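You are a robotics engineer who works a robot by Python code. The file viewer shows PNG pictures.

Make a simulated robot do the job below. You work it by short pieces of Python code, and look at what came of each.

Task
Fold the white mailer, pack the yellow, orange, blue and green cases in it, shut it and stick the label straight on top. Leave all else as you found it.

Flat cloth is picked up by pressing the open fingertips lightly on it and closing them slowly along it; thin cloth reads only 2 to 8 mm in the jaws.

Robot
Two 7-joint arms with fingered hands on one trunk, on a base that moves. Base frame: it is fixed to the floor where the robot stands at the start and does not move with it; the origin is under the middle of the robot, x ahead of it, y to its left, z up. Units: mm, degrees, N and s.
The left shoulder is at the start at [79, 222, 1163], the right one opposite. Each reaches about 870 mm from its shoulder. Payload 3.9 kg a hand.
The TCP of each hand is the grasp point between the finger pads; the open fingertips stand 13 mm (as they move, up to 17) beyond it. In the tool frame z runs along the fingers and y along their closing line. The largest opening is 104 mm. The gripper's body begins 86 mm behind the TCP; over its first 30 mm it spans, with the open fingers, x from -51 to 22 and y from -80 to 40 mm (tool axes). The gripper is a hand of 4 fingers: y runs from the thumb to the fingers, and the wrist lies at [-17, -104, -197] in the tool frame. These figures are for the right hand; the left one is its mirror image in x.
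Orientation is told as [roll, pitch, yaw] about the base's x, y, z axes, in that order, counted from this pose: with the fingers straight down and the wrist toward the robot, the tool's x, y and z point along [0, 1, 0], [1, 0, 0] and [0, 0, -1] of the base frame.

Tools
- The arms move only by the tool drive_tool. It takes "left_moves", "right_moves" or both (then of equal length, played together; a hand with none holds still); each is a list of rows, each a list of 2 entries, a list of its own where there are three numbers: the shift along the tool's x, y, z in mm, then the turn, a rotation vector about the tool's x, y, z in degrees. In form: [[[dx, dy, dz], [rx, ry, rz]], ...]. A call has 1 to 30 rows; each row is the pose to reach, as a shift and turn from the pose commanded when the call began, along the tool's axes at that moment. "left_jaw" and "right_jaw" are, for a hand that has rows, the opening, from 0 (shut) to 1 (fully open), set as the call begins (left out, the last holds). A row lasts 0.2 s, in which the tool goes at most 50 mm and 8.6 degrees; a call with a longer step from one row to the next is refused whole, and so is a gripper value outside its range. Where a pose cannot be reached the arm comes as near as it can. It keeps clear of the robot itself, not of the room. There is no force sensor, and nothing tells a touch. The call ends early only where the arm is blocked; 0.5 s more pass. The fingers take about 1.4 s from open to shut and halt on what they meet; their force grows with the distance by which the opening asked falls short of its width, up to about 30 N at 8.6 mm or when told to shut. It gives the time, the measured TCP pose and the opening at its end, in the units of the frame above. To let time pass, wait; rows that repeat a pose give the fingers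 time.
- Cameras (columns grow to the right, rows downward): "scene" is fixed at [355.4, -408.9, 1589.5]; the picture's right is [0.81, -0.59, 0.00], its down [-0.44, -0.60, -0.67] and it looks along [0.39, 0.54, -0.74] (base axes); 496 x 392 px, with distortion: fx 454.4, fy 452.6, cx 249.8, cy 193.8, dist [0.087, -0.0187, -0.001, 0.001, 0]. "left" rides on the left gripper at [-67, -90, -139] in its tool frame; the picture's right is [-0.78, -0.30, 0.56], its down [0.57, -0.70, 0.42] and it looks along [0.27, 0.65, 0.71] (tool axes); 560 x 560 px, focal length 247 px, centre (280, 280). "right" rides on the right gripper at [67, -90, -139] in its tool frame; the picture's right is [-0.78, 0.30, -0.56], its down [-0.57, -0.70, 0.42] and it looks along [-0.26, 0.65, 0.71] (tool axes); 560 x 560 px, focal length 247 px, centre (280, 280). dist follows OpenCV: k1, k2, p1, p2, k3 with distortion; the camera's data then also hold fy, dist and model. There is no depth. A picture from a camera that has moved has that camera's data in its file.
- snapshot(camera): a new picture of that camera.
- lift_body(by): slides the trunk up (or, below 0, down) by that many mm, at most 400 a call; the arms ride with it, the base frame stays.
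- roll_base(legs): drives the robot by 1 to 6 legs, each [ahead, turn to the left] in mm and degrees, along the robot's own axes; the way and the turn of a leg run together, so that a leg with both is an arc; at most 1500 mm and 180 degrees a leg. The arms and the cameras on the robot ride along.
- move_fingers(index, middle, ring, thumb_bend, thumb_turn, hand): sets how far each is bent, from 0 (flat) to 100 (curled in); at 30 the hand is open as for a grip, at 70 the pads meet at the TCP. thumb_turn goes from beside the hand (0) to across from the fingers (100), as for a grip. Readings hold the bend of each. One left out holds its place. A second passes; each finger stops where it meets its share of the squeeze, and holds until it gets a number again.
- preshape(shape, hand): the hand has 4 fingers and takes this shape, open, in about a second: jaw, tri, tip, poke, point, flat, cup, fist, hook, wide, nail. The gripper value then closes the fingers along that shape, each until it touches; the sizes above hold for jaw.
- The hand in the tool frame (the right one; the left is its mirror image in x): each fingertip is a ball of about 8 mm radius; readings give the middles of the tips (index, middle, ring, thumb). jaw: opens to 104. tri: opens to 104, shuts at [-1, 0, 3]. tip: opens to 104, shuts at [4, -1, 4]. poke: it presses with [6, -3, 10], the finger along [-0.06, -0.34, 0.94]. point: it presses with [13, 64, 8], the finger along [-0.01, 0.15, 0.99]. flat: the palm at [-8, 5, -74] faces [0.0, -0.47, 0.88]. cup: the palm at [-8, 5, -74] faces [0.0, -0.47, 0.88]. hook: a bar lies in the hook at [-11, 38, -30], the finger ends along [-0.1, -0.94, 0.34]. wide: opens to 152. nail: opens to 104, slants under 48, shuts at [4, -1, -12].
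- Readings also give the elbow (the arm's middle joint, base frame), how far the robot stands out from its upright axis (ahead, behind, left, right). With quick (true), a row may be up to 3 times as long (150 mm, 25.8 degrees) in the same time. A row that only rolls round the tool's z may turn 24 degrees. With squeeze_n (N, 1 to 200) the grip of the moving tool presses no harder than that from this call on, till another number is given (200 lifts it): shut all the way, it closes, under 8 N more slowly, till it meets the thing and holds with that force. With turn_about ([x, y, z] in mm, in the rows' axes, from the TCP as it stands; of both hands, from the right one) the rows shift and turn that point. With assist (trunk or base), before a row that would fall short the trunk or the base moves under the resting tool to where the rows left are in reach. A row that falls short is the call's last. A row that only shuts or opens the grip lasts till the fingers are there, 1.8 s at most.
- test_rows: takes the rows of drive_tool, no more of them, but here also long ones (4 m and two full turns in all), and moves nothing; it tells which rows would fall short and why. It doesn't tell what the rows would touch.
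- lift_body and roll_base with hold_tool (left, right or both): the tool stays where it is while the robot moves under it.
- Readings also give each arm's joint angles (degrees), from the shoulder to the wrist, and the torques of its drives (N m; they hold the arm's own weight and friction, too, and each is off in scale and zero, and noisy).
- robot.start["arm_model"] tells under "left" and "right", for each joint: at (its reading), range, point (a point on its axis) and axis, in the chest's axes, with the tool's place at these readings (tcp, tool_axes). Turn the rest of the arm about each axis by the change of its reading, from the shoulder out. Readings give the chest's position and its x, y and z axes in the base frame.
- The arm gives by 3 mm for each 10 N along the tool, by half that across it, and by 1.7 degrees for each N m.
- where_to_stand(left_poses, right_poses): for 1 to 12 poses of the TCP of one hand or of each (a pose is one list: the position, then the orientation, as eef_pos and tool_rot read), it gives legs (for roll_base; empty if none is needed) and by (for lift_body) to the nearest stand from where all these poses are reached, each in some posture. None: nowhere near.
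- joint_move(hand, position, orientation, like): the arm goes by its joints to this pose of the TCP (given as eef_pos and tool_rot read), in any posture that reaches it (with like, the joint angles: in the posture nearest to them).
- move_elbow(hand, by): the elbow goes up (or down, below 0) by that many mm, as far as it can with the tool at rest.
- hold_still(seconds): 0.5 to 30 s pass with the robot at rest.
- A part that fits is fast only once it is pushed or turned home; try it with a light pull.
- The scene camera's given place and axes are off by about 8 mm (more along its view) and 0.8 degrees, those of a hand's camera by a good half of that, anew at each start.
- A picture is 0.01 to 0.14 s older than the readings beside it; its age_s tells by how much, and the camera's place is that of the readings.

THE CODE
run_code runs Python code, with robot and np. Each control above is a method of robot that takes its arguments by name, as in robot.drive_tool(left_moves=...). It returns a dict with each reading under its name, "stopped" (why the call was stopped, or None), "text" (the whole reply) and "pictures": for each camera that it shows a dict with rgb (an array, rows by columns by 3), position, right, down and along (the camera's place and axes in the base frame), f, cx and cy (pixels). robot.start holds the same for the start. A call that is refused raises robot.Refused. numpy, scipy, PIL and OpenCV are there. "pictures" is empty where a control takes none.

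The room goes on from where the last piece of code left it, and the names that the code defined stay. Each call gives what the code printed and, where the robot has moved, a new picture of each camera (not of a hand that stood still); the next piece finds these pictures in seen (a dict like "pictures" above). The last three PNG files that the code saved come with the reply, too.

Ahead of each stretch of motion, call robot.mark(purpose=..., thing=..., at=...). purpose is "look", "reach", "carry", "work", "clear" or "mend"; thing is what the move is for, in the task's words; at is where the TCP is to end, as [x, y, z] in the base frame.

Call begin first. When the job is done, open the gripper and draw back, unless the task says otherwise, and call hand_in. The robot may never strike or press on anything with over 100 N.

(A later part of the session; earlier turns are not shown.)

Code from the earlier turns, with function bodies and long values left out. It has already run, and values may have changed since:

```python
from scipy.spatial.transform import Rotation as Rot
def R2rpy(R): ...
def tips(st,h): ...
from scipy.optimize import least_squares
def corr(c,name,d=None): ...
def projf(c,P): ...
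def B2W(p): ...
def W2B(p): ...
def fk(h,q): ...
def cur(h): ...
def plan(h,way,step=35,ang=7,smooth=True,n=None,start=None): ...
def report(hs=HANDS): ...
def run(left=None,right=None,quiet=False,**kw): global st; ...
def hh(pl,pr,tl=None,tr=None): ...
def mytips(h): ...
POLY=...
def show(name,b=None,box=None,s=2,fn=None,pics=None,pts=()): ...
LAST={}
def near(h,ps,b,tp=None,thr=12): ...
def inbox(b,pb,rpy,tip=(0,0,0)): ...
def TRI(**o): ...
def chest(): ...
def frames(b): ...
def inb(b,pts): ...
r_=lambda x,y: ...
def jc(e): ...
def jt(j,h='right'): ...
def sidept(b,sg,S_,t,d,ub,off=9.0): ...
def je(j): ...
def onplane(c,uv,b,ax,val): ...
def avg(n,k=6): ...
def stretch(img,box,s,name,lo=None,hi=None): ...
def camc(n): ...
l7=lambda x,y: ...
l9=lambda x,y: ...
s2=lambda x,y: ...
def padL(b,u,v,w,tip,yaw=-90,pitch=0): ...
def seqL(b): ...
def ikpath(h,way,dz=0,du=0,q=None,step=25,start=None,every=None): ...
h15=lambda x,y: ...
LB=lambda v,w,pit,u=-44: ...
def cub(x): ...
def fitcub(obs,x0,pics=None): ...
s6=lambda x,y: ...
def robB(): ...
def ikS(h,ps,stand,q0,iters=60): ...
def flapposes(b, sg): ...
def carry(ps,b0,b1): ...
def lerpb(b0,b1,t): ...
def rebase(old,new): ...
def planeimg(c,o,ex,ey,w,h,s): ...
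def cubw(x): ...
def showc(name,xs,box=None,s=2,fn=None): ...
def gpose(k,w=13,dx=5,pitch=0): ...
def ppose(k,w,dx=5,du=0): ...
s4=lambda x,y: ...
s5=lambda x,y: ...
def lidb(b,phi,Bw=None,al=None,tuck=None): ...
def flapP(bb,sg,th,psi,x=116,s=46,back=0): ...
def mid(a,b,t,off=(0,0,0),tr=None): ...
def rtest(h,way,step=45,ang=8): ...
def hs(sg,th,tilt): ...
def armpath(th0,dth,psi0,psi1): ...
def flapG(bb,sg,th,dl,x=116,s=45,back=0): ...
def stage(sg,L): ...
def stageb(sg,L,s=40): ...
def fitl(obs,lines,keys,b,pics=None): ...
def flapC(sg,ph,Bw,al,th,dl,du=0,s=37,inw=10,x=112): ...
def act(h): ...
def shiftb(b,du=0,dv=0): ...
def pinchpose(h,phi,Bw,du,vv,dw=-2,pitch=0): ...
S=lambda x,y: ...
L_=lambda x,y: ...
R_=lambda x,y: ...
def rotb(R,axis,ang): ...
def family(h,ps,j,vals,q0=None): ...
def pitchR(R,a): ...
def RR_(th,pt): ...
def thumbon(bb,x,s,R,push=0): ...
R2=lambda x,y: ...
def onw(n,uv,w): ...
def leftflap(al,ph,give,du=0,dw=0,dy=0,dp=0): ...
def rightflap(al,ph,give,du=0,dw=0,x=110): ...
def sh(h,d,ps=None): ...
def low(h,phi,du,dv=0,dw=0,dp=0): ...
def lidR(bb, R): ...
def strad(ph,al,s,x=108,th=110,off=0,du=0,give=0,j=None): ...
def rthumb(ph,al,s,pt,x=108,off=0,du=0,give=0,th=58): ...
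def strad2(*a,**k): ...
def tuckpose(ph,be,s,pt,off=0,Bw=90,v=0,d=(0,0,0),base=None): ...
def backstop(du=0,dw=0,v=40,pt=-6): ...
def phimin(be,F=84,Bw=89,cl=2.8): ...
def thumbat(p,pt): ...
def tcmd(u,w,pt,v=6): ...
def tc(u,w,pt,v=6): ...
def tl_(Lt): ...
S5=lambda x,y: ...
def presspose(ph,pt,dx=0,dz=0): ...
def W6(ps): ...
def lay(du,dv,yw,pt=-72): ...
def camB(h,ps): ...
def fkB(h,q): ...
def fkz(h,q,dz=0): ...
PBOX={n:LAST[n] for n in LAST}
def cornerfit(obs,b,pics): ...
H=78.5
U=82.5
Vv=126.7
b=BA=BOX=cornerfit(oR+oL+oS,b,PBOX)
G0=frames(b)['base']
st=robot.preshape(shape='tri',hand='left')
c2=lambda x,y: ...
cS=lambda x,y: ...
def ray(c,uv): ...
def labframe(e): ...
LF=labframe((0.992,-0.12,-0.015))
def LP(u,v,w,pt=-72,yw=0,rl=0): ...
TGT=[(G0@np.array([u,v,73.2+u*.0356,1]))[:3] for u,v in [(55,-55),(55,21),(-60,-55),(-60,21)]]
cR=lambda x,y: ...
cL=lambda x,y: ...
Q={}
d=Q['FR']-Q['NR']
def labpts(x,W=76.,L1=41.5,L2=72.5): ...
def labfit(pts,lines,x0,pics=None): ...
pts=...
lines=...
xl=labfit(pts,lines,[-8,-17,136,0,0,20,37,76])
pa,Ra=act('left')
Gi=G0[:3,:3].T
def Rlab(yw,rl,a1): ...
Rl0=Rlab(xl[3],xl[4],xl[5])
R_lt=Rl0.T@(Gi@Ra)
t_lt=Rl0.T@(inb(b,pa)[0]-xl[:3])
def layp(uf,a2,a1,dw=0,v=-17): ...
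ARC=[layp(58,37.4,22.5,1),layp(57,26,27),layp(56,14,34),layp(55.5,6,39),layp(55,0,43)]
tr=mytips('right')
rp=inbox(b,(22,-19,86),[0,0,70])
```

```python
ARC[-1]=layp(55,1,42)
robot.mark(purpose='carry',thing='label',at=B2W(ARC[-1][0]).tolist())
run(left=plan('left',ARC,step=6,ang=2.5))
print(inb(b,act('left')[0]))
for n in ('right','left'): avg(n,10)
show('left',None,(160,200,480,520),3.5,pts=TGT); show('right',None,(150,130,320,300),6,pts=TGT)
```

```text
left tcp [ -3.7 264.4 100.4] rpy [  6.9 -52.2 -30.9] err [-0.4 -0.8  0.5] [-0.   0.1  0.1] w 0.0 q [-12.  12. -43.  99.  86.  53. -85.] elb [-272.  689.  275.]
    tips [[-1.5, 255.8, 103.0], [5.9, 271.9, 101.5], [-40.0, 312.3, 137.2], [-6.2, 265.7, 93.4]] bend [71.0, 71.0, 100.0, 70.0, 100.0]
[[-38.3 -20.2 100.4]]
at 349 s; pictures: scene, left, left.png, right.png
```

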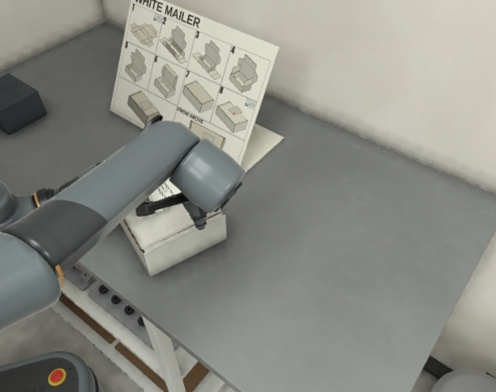

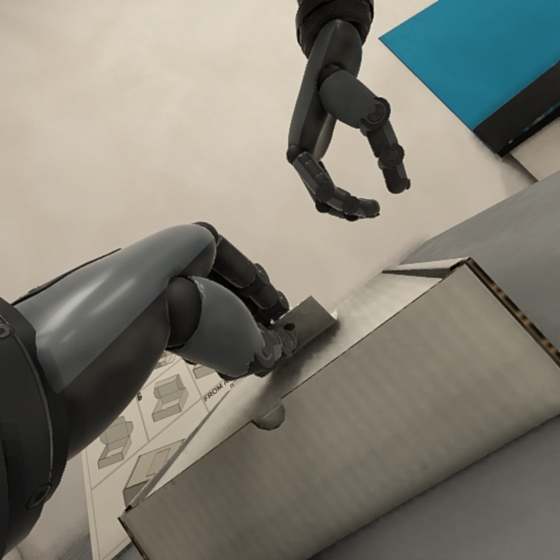

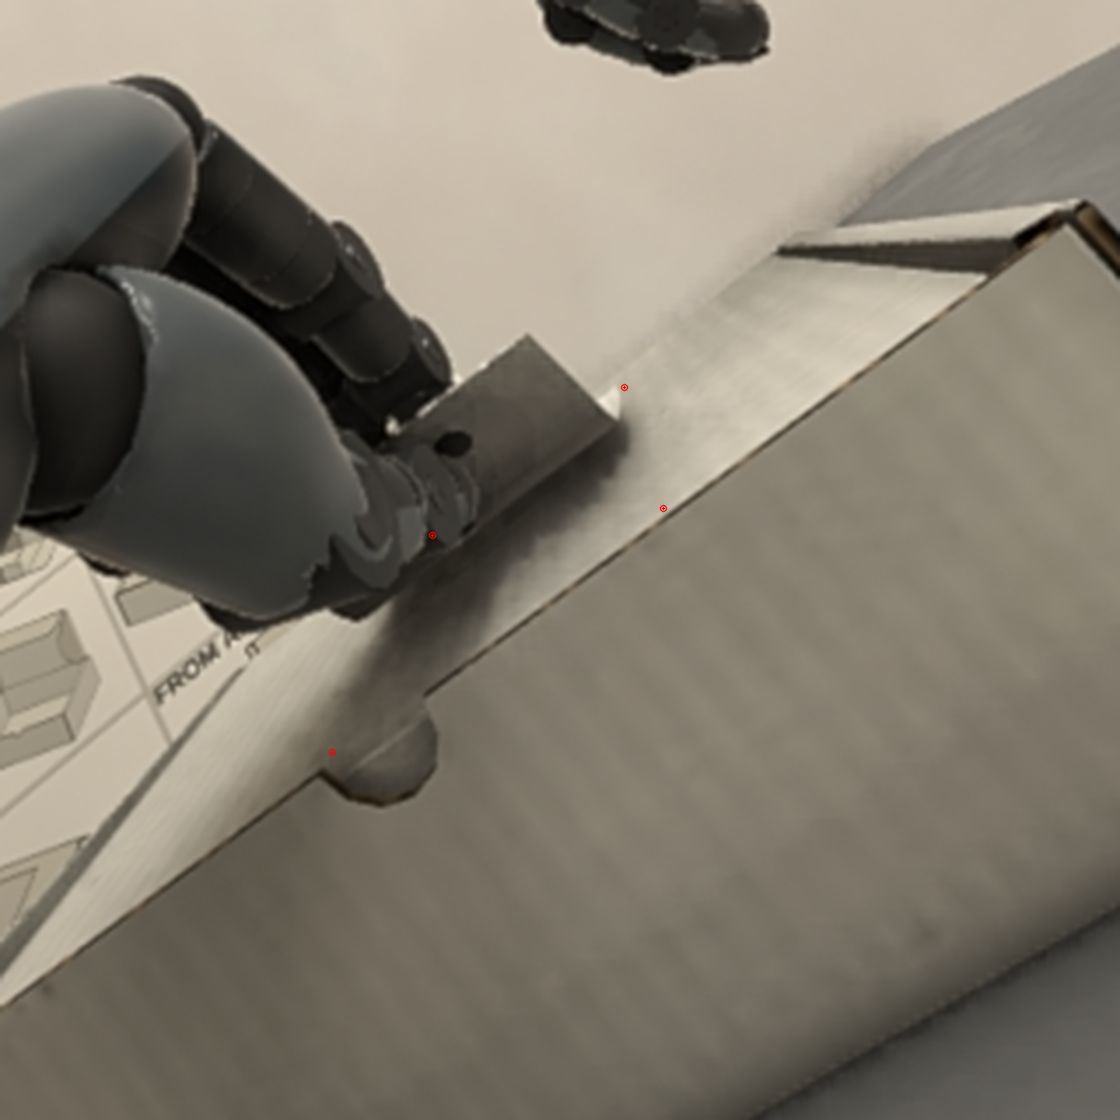

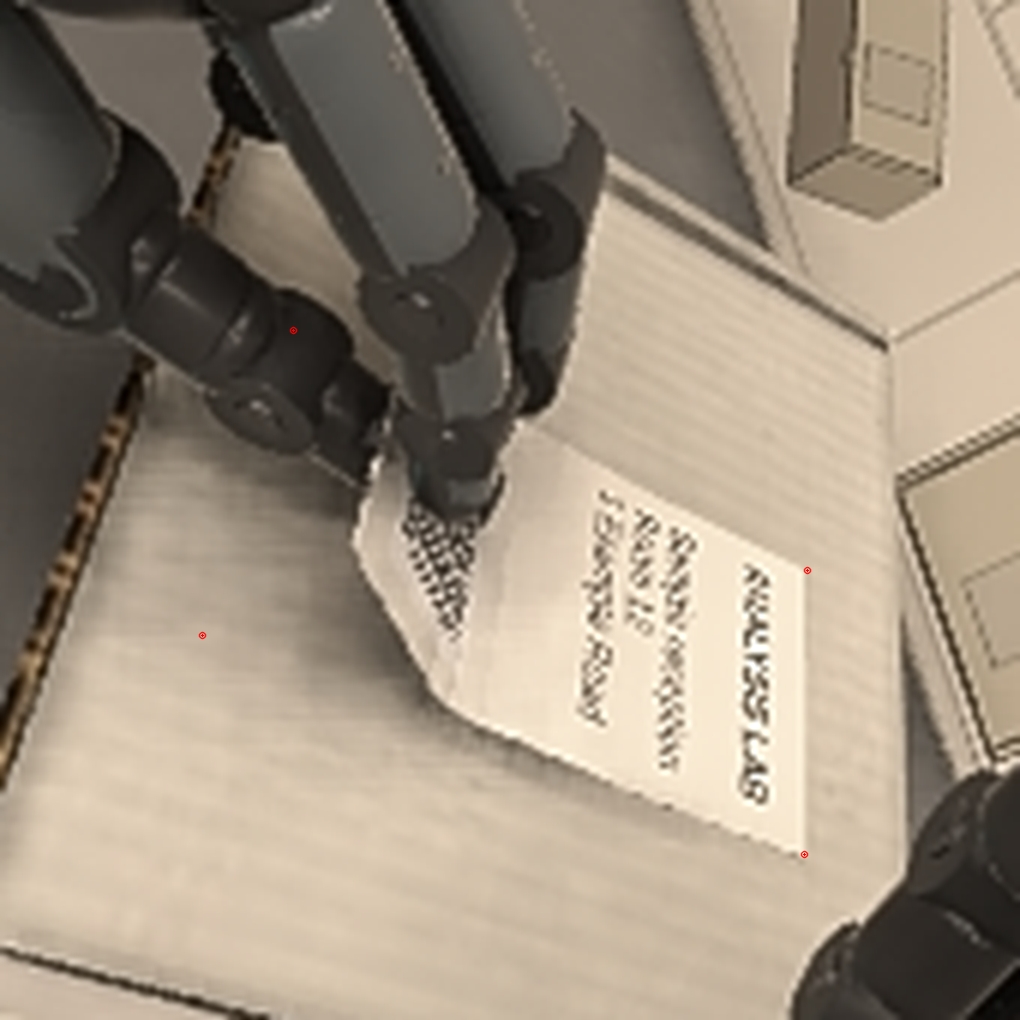

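```python
RY=[0,0,70]
wr=[inbox(b,(24,-60,122),RY),inbox(b,(24,-19,100),RY)]; rp=inbox(b,(24,-19,83.5),RY)
TR=plan('right',wr,step=25)+plan('right',[rp],step=4,start=wr[-1])
lf=layp(55,-1,42)
TL=plan('left',[lf],n=4); TL+= [TL[-1]]*(len(TR)-4)
print(min(hh(a,c,mytips('left'),tr)[0] for a,c in zip(TL,TR)))
robot.mark(purpose='work',thing='label',at=B2W(rp[0]).tolist())
run(left=TL,right=TR)
print(inb(b,W2B(tips(st,'right'))).round(1),inb(b,act('left')[0]))
for n in ('right','left'): avg(n,8)
show('left',None,(160,200,480,520),3.5,pts=TGT); show('right',None,(100,200,380,480),4,pts=TGT)
```

```text
33.5
left tcp [ -4.4 265.7  99.1] rpy [  6.9 -52.3 -31. ] err [-1.1  0.5  1.8] [-0.1  0.   0. ] w 0.0 q [-12.  12. -43.  99.  86.  53. -85.] elb [-270.  688.  272.]
    tips [[-2.3, 257.1, 101.7], [5.2, 273.3, 100.2], [-40.3, 313.3, 136.9], [-6.9, 267.1, 92.1]] bend [71.0, 71.0, 100.0, 70.0, 100.0]
right tcp [ 55.7 244.   88.8] rpy [-0.5 -0.2 49.8] err [0.6 0.3 5.3] [-0.2 -0.5  0.2] w 11.8 q [ 56.  16. -72.  64.  84. -44. -40.] elb [-325.  110.  411.]
    tips [[59.0, 259.0, 84.5], [73.6, 247.4, 84.7], [87.8, 235.0, 89.6], [46.5, 232.3, 85.3]] bend [66.0, 65.0, 65.0, 65.0, 100.0]
[[ 22.3  -3.3  84.5]
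 [ 40.   -9.   84.7]
 [ 57.7 -15.7  89.6]
 [ 19.9 -32.7  85.3]] [[-39.5 -19.2  99.1]]
at 352 s; pictures: scene, right, left.png, right.png
```

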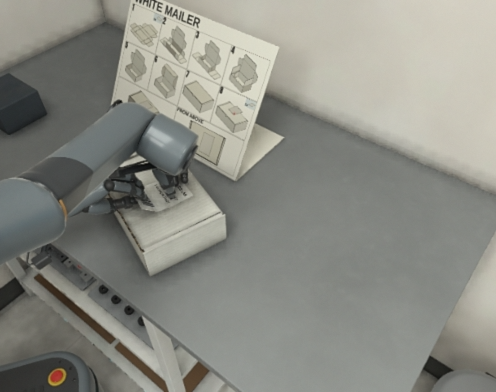

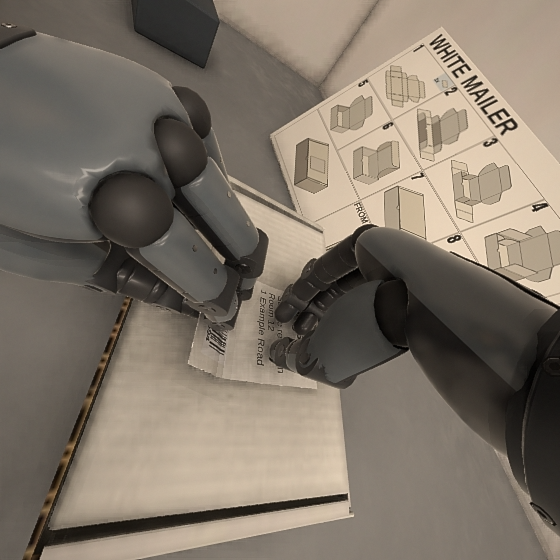

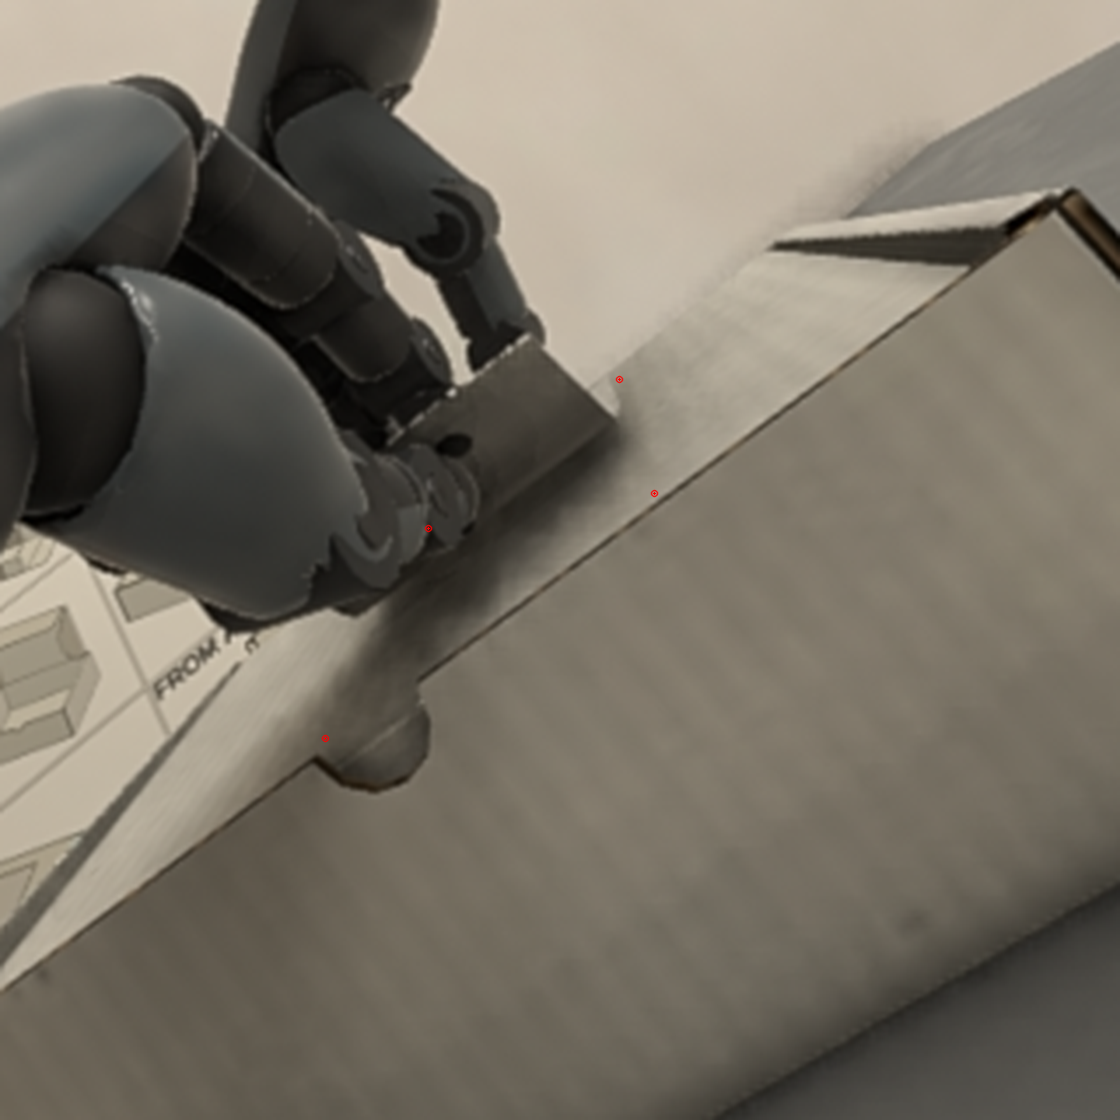

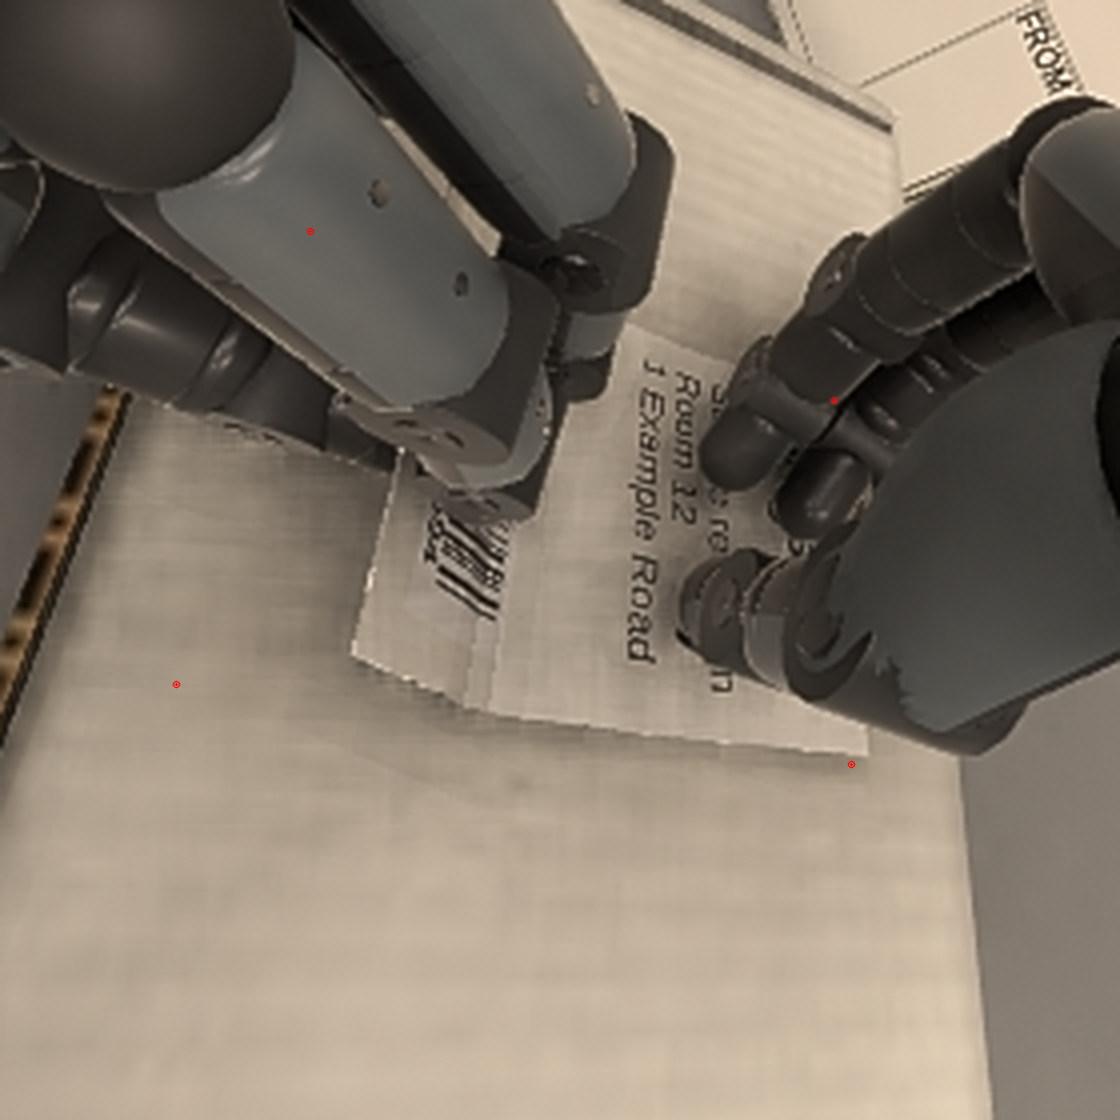

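```python
t0=np.array(st['right_joint torques']); z0=act('right')[0][2]
rp=inbox(b,(24,-19,80.5),RY)
run(right=plan('right',[rp],n=2))
dt=np.array(st['right_joint torques'])-t0
c_,A_=chest(); pp,RR,pts_,axs_=fk('right',np.array(st['right_joint angles'])); J=np.cross(axs_,(pp-pts_)/1000)@A_.T
print('dz',act('right')[0][2]-z0,'dtorque',dt.round(2),'F est',np.linalg.lstsq(J,dt,rcond=None)[0].round(1))
print(inb(b,W2B(tips(st,'right'))).round(1))
for n in ('right','left'): avg(n,8)
show('left',None,(160,200,480,520),3.5,pts=TGT); show('right',None,(100,200,380,480),4,pts=TGT)
```

```text
right tcp [ 56.2 244.3  88.7] rpy [-0.5 -0.1 49.8] err [1.1 0.6 8.2] [-0.2 -0.4  0.2] w 11.9 q [ 56.  16. -72.  64.  84. -44. -40.] elb [-325.  113.  412.]
    tips [[59.6, 259.4, 84.4], [74.1, 247.8, 84.6], [88.3, 235.4, 89.5], [47.0, 232.6, 85.2]] bend [66.0, 65.0, 65.0, 65.0, 100.0]
dz -0.09999999999990905 dtorque [-0.5 -0.1 -1.1 -1.1  0.  -0.2 -0.1] F est [ 1.7  0.4 -3.6]
[[ 22.7  -2.8  84.4]
 [ 40.4  -8.5  84.6]
 [ 58.  -15.2  89.5]
 [ 20.3 -32.2  85.2]]
at 352 s; pictures: scene, left.png, right.png
```

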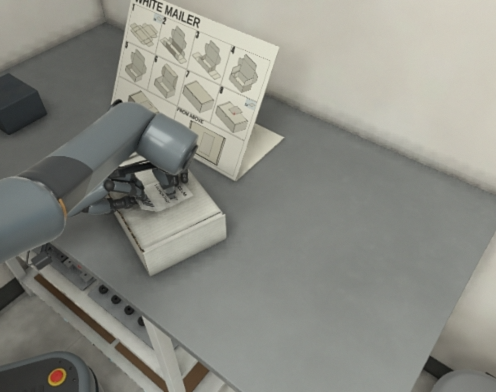

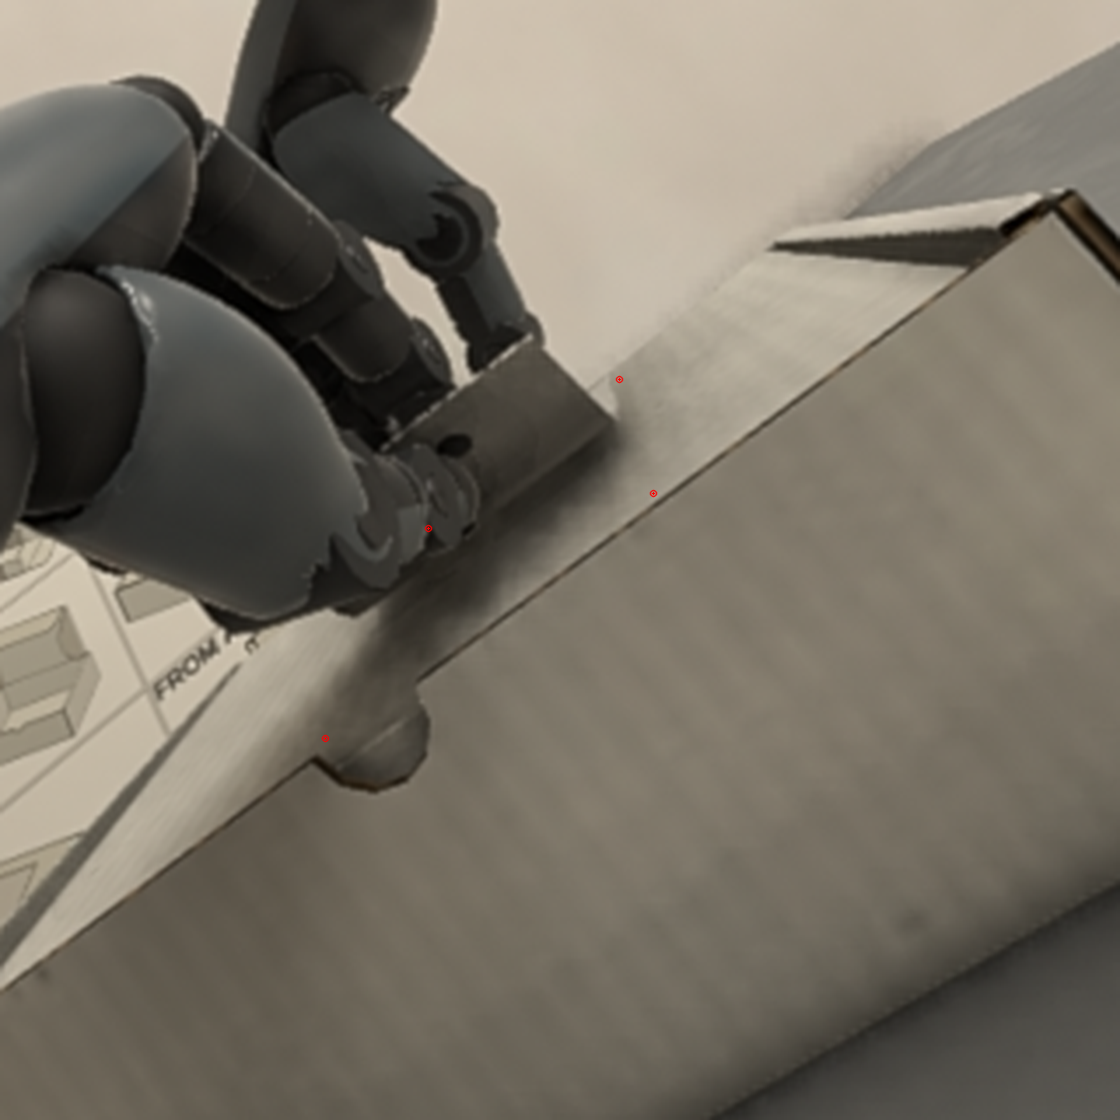

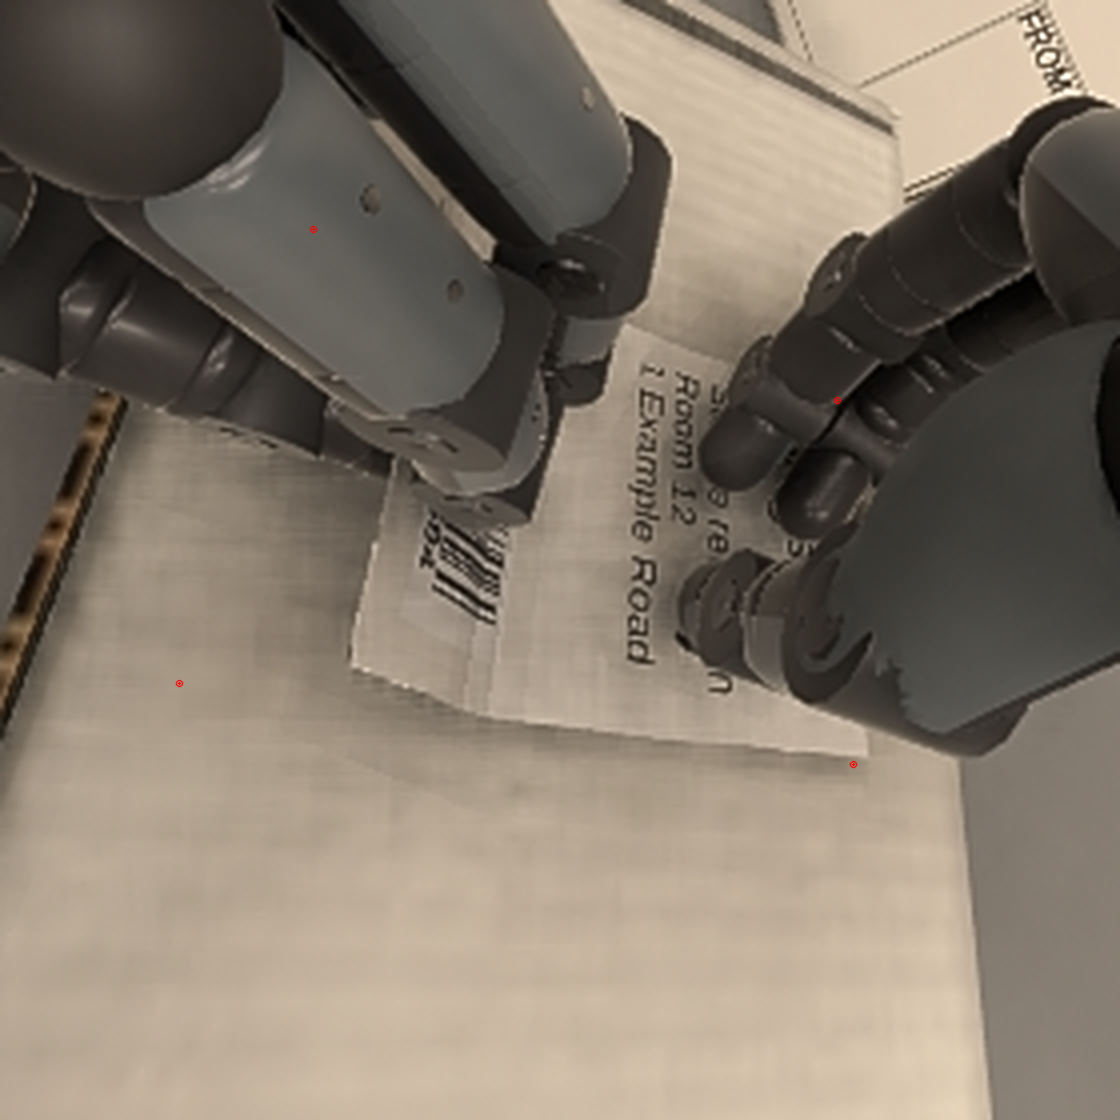

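```python
p,R=cur('left')
o1=(p-R[:,2]*3,R); o2=(p-R[:,2]*32,R); o3=sh('left',(-60,25,25),o2); o4=sh('left',(-75,110,45),o2)
print([near('left',ps,b,jt(.14),thr=8) for ps in (o1,o2,o3)],[hh(ps,cur('right'),jt(.2),tr) for ps in (o1,o2,o3,o4)],ikpath('left',[o2,o3,o4]))
robot.mark(purpose='clear',thing='label',at=B2W(o4[0]).tolist())
T=[(p,R),o1]+plan('left',[o2],step=8,start=o1)+plan('left',[o3,o4],step=28,start=o2)
run(left=T,left_jaw=0.14)
for n in ('right','left','scene'): avg(n,8)
show('left',None,None,2,pts=TGT); show('right',None,(100,200,380,480),4,pts=TGT)
```

```text
[{'thumb-F': 4, 'thumb-lid': 3, 'thumb-tuck': 8}, {}, {}] [(np.float64(25.8), 'idx', 'thumb'), (np.float64(46.0), 'idx', 'cam'), (np.float64(72.9), 'idx', 'cam'), (np.float64(145.3), 'idx', 'idx')] [([-15, 14, -45, 105, 87, 54, -88], 0, [-281, 707, 278]), ([-23, 22, -51, 117, 85, 59, -89], 0, [-296, 758, 298]), ([-28, 40, -50, 129, 89, 64, -84], 0, [-261, 832, 347])]
left tcp [-57.5 402.7 160.5] rpy [  6.9 -52.3 -30.9] err [ 1.1 -1.4 -1.3] [-0.1  0.   0.1] w 13.4 q [-35.  32. -44. 128.  82.  54. -83.] elb [-314.  826.  345.]
    tips [[-49.3, 389.6, 168.5], [-41.6, 406.9, 170.3], [-88.6, 447.8, 189.6], [-63.5, 406.0, 146.3]] bend [64.0, 65.0, 95.0, 65.0, 100.0]
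at 357 s; pictures: scene, left, left.png, right.png
```

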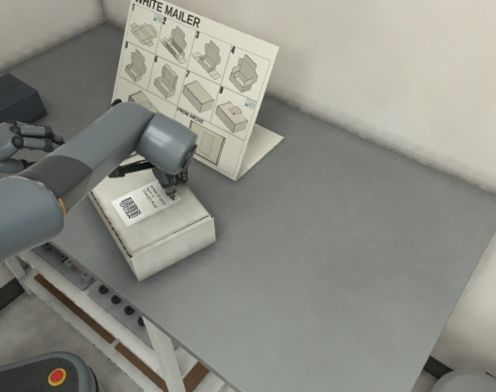

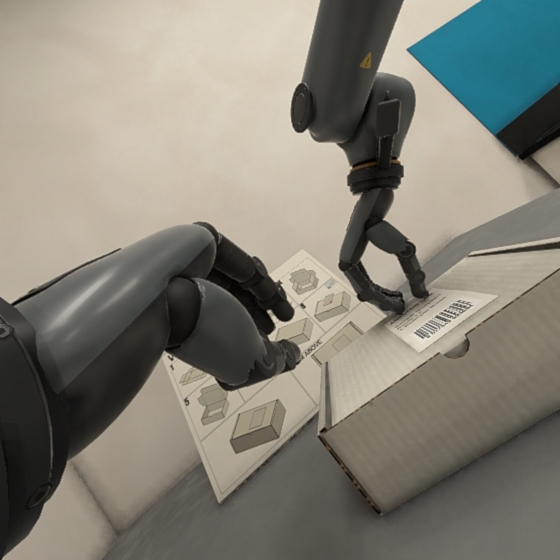

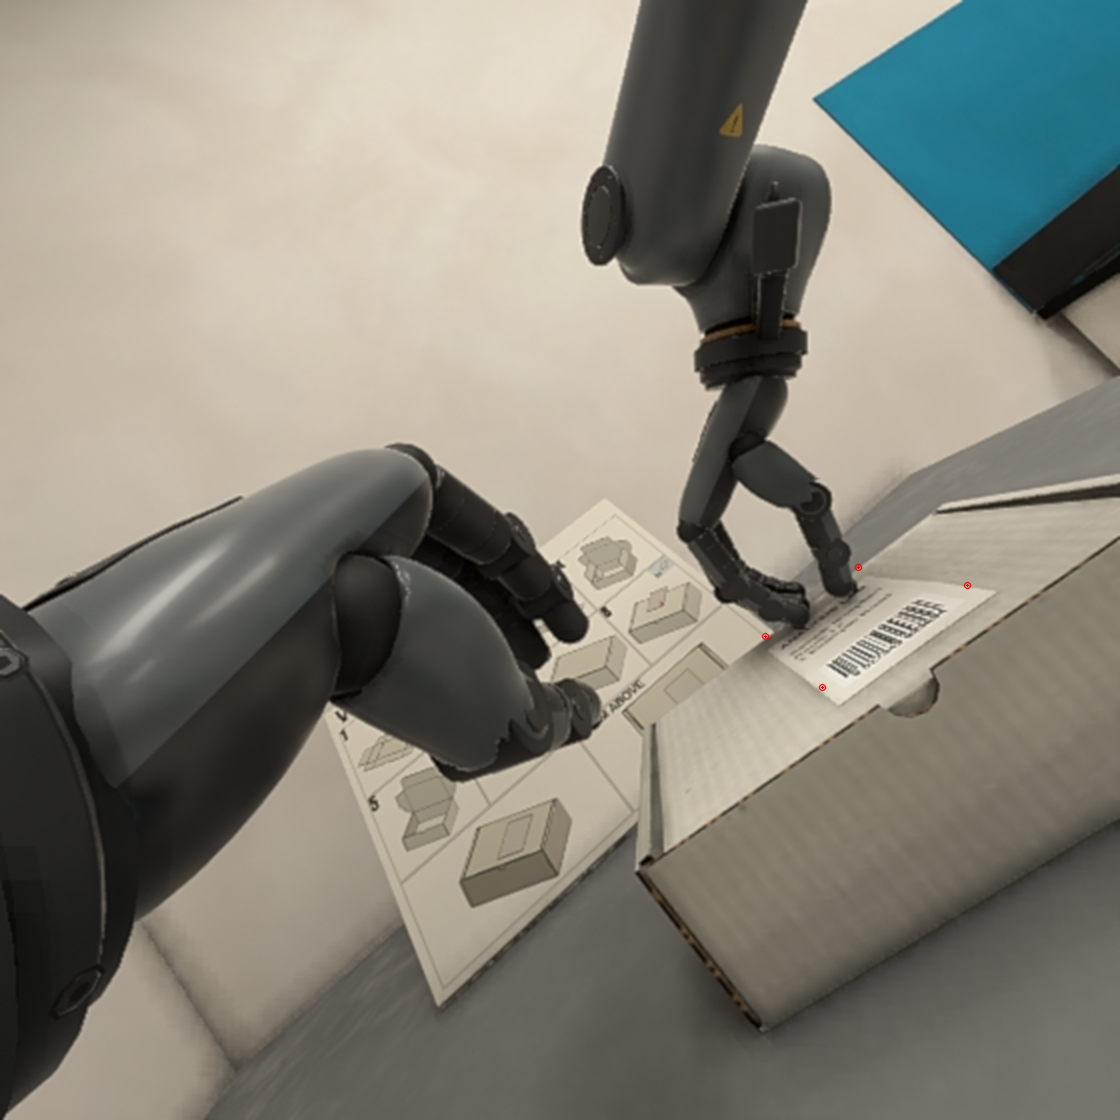

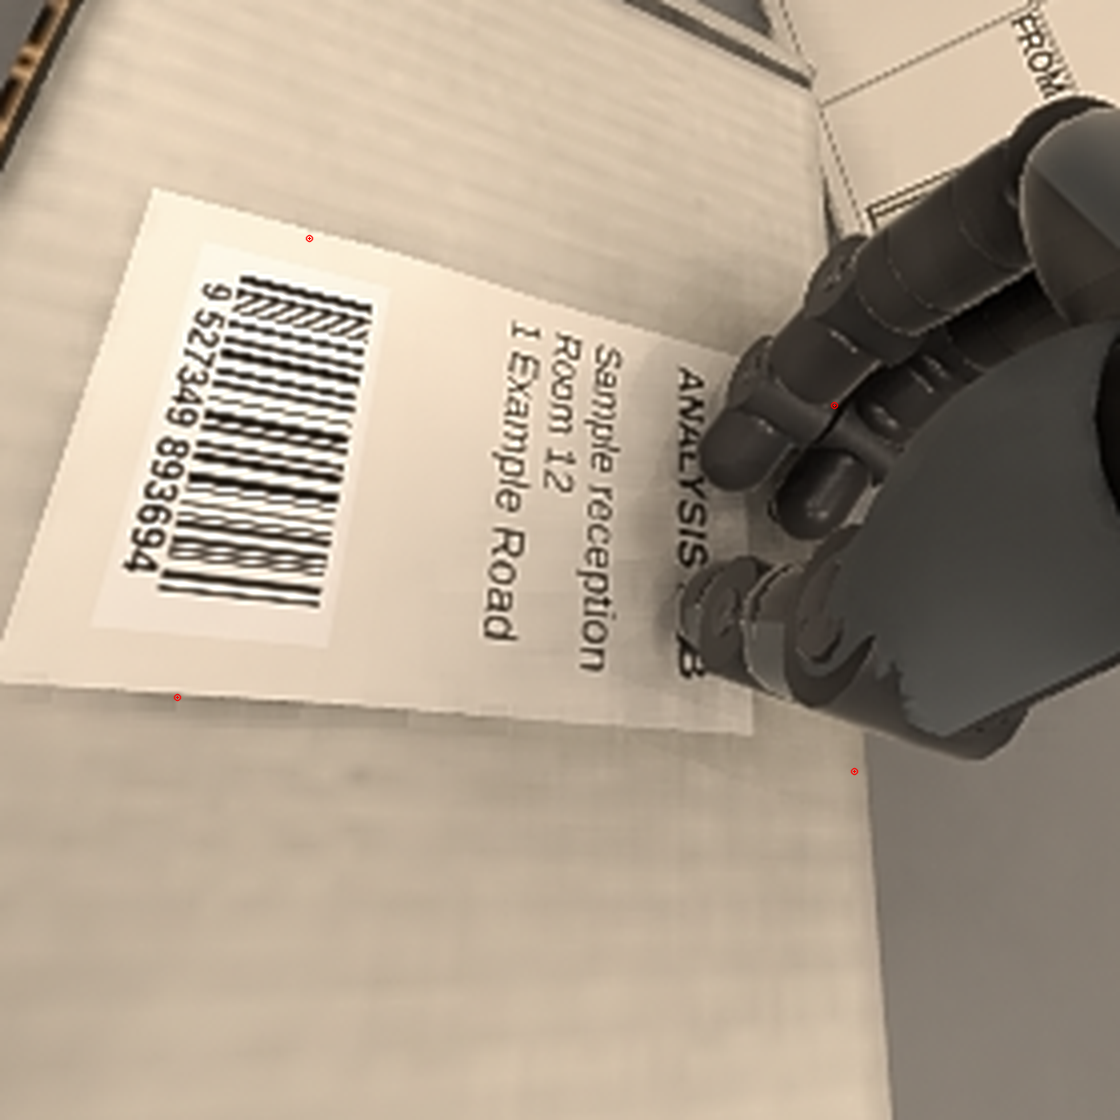

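```python
report()
print('tips R',inb(b,W2B(tips(st,'right'))).round(1))
show('scene',None,(80,130,250,290),6); show('right',None,None,2); show('left',None,(300,220,560,530),3.5)
```

```text
left tcp [-57.5 402.7 160.5] rpy [  6.9 -52.3 -30.9] err [ 1.1 -1.4 -1.3] [-0.1  0.   0.1] w 13.4 q [-35.  32. -44. 128.  82.  54. -83.] elb [-314.  826.  345.]
    tips [[-49.3, 389.6, 168.5], [-41.6, 406.9, 170.3], [-88.6, 447.8, 189.6], [-63.5, 406.0, 146.3]] bend [64.0, 65.0, 95.0, 65.0, 100.0]
right tcp [ 57.8 245.7  88.3] rpy [-0.4 -0.5 49.5] err [2.6 2.  7.8] [ 0.1 -0.6 -0.1] w 13.1 q [ 56.  16. -72.  64.  84. -43. -40.] elb [-328.  112.  410.]
    tips [[61.2, 260.7, 84.1], [75.7, 249.1, 84.3], [89.8, 236.5, 89.1], [46.9, 233.7, 85.3]] bend [65.0, 65.0, 65.0, 64.0, 100.0]
tips R [[ 23.7  -1.   84.1]
 [ 41.4  -6.8  84.3]
 [ 59.  -13.6  89.1]
 [ 19.8 -31.3  85.3]]
at 357 s; pictures: scene.png, right.png, left.png
```

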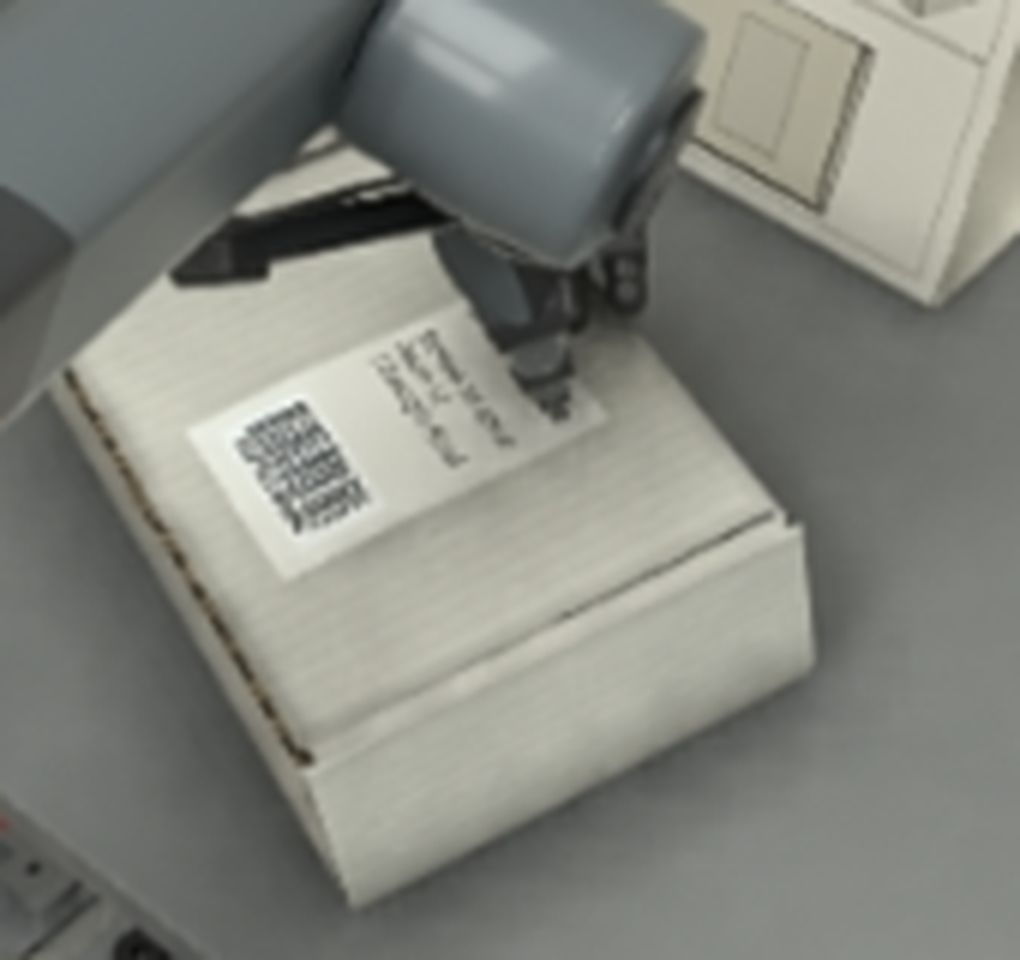

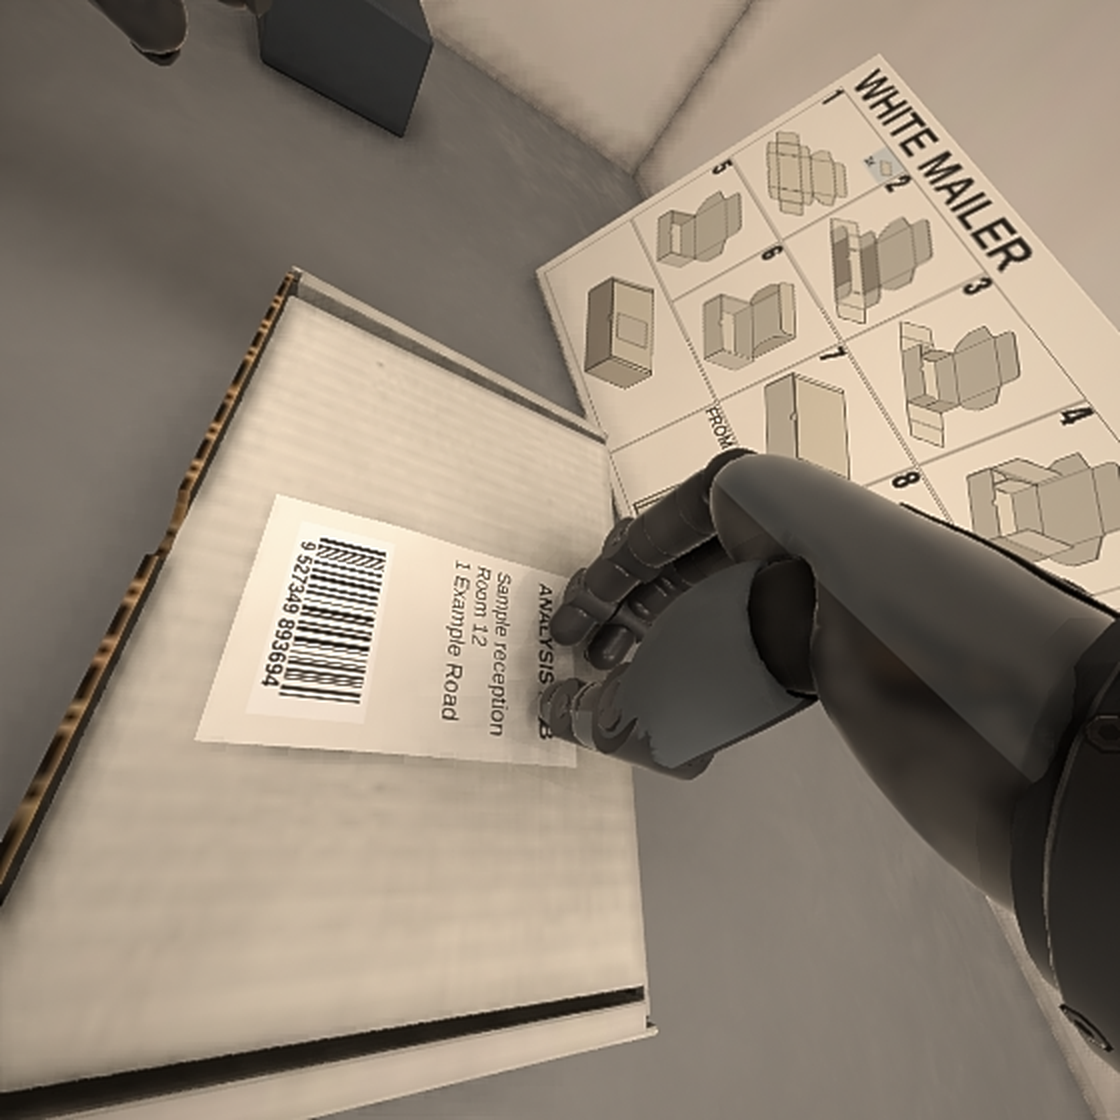

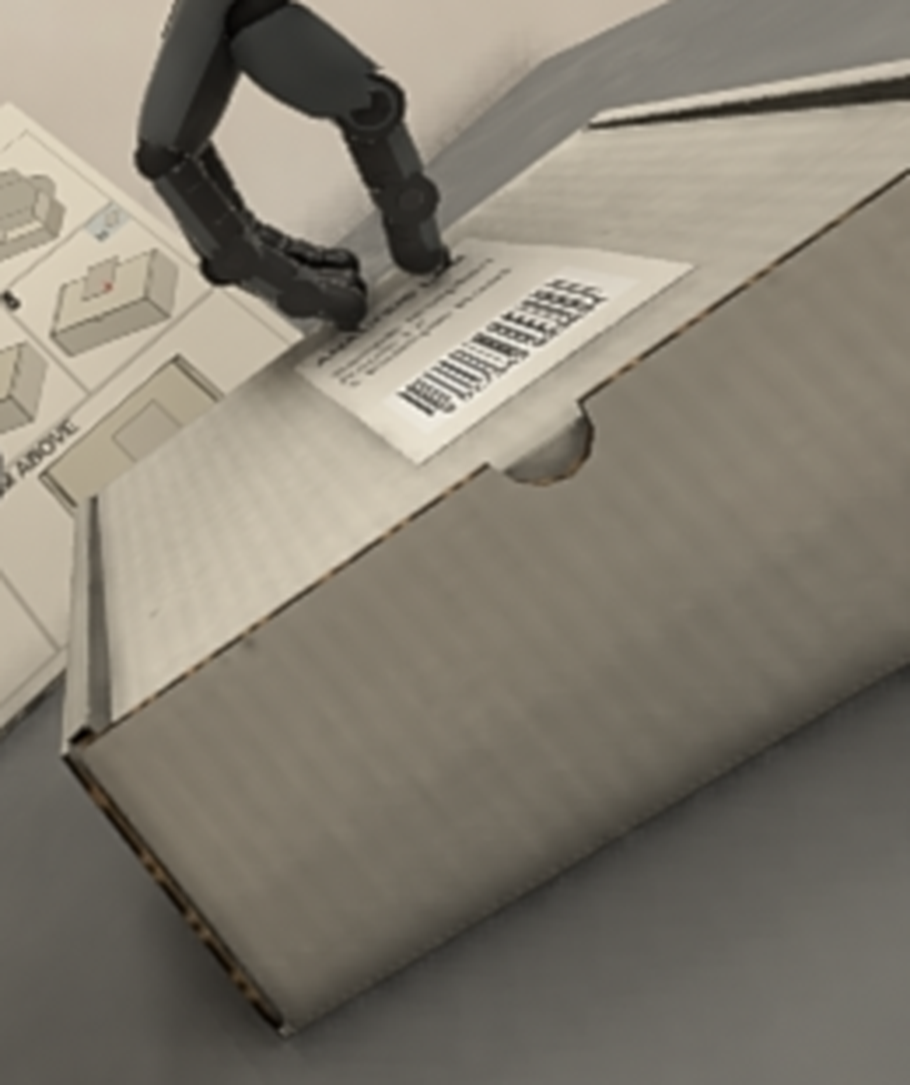

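```python
cS=lambda x,y:(80+x/6-.42,130+y/6-.42); cL=lambda x,y:(300+x/3.5-.36,220+y/3.5-.36); cR4=lambda x,y:(100+x/4-.38,200+y/4-.38)
oS=[('scene',(-U,-Vv,H),cS(308,770)),('scene',(-U,-Vv,1),cS(355,906)),('scene',(U,-Vv,H),cS(804,528)),('scene',(U,-Vv,1),cS(815,665))]
oR=[('right',(-U,Vv,H),R2(296,266)),('right',(U,Vv,H),R2(612,428)),('right',(U,-Vv,H),R2(657,1033))]
oL=[('left',(-U,Vv,H),cL(62,752)),('left',(-U,Vv,1),cL(283,1037)),('left',(U,Vv,H),cL(78,495))]
for o in (oS,oR,oL): cornerfit(o,b,LAST)
b=BA=BOX=cornerfit(oS+oR+oL,b,LAST); G0=frames(b)['base']
for nm,o in dict(NL=dict(left=cL(417,465),right=R2(276,494),scene=cS(186,430)),NR=dict(left=cL(694,265),right=R2(194,740),scene=cS(285,581)),FR=dict(left=cL(462,237),right=R2(576,766),scene=cS(608,416))).items():
    p,e=TRI(**o); Q[nm]=inb(b,p)[0]; print(nm,Q[nm].round(1),e)
print('tips R',inb(b,W2B(tips(st,'right'))).round(1))
```

```text
[ 18.2 279.8 -19.4] [0.6 0.6 0.9 0.9]
[ 17.5 280.  -19.6] [4.8 0.7 2.4]
[  9.6 279.6 -20.2] [2.6 1.4 0.9]
[ 16.3 279.8 -19.2] [0.7 1.4 0.9 1.2 6.  0.9 2.4 5.1 3.4 2.6]
NL [-59.1  22.2  70.9] [0.3, 1.3, 1.0]
NR [-57.7 -54.2  71.4] [0.7, 1.5, 1.2]
FR [ 55.3 -51.7  75.3] [0.9, 1.6, 1.2]
tips R [[ 48.7  -3.3  84.1]
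 [ 66.2  -9.5  84.3]
 [ 83.6 -16.7  89.1]
 [ 44.  -33.5  85.3]]
at 357 s; pictures: none, as the robot has not moved
```

```python
p0=inb(b,cur('right')[0])[0]; print(p0)
A=lambda u,w: inbox(b,(u,-17,w),RY)
up0=(cur('right')[0]+[0,0,14],cur('right')[1])
T=plan('right',[up0],n=2)+plan('right',[A(4,97)],n=2,start=up0)+plan('right',[A(4,79.5)],n=3,start=A(4,97))+[A(4,79.5)]
robot.mark(purpose='work',thing='label',at=B2W(A(4,80)[0]).tolist())
run(right=T)
T=plan('right',[A(4,95)],n=2)+plan('right',[A(-42,96)],n=2,start=A(4,95))+plan('right',[A(-42,77)],n=3,start=A(-42,96))+[A(-42,77)]
robot.mark(purpose='work',thing='label',at=B2W(A(-42,77)[0]).tolist())
run(right=T)
print('tips R',inb(b,W2B(tips(st,'right'))).round(1))
for n in ('right','left','scene'): avg(n,8)
show('left',None,(300,220,560,530),3.5); show('right',None,None,2)
```

```text
[ 48.5 -21.4  80.5]
right tcp [ 15.  262.6  87. ] rpy [-0.5 -0.2 50.5] err [0.5 0.2 7.5] [-0.2 -0.5 -0.4] w 11.6 q [ 53.  23. -76.  78.  78. -41. -31.] elb [-358.   86.  403.]
    tips [[18.1, 277.7, 82.7], [32.9, 266.3, 82.9], [47.2, 254.1, 87.8], [4.3, 250.5, 84.0]] bend [65.0, 65.0, 65.0, 66.0, 100.0]
right tcp [-29.3 277.3  86. ] rpy [-0.6 -0.4 50.7] err [-0.4 -0.3  9. ] [-0.1 -0.7 -0.2] w 14.5 q [ 49.  30. -78.  91.  68. -39. -22.] elb [-395.   67.  399.]
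    tips [[-26.7, 291.9, 82.2], [-11.4, 281.0, 82.0], [2.9, 268.8, 86.9], [-38.0, 265.2, 84.1]] bend [66.0, 66.0, 65.0, 64.0, 100.0]
tips R [[-44.6  -2.7  82.2]
 [-26.6  -8.   82. ]
 [ -9.  -14.8  86.9]
 [-46.5 -31.6  84.1]]
at 361 s; pictures: scene, right, left.png, right.png
```

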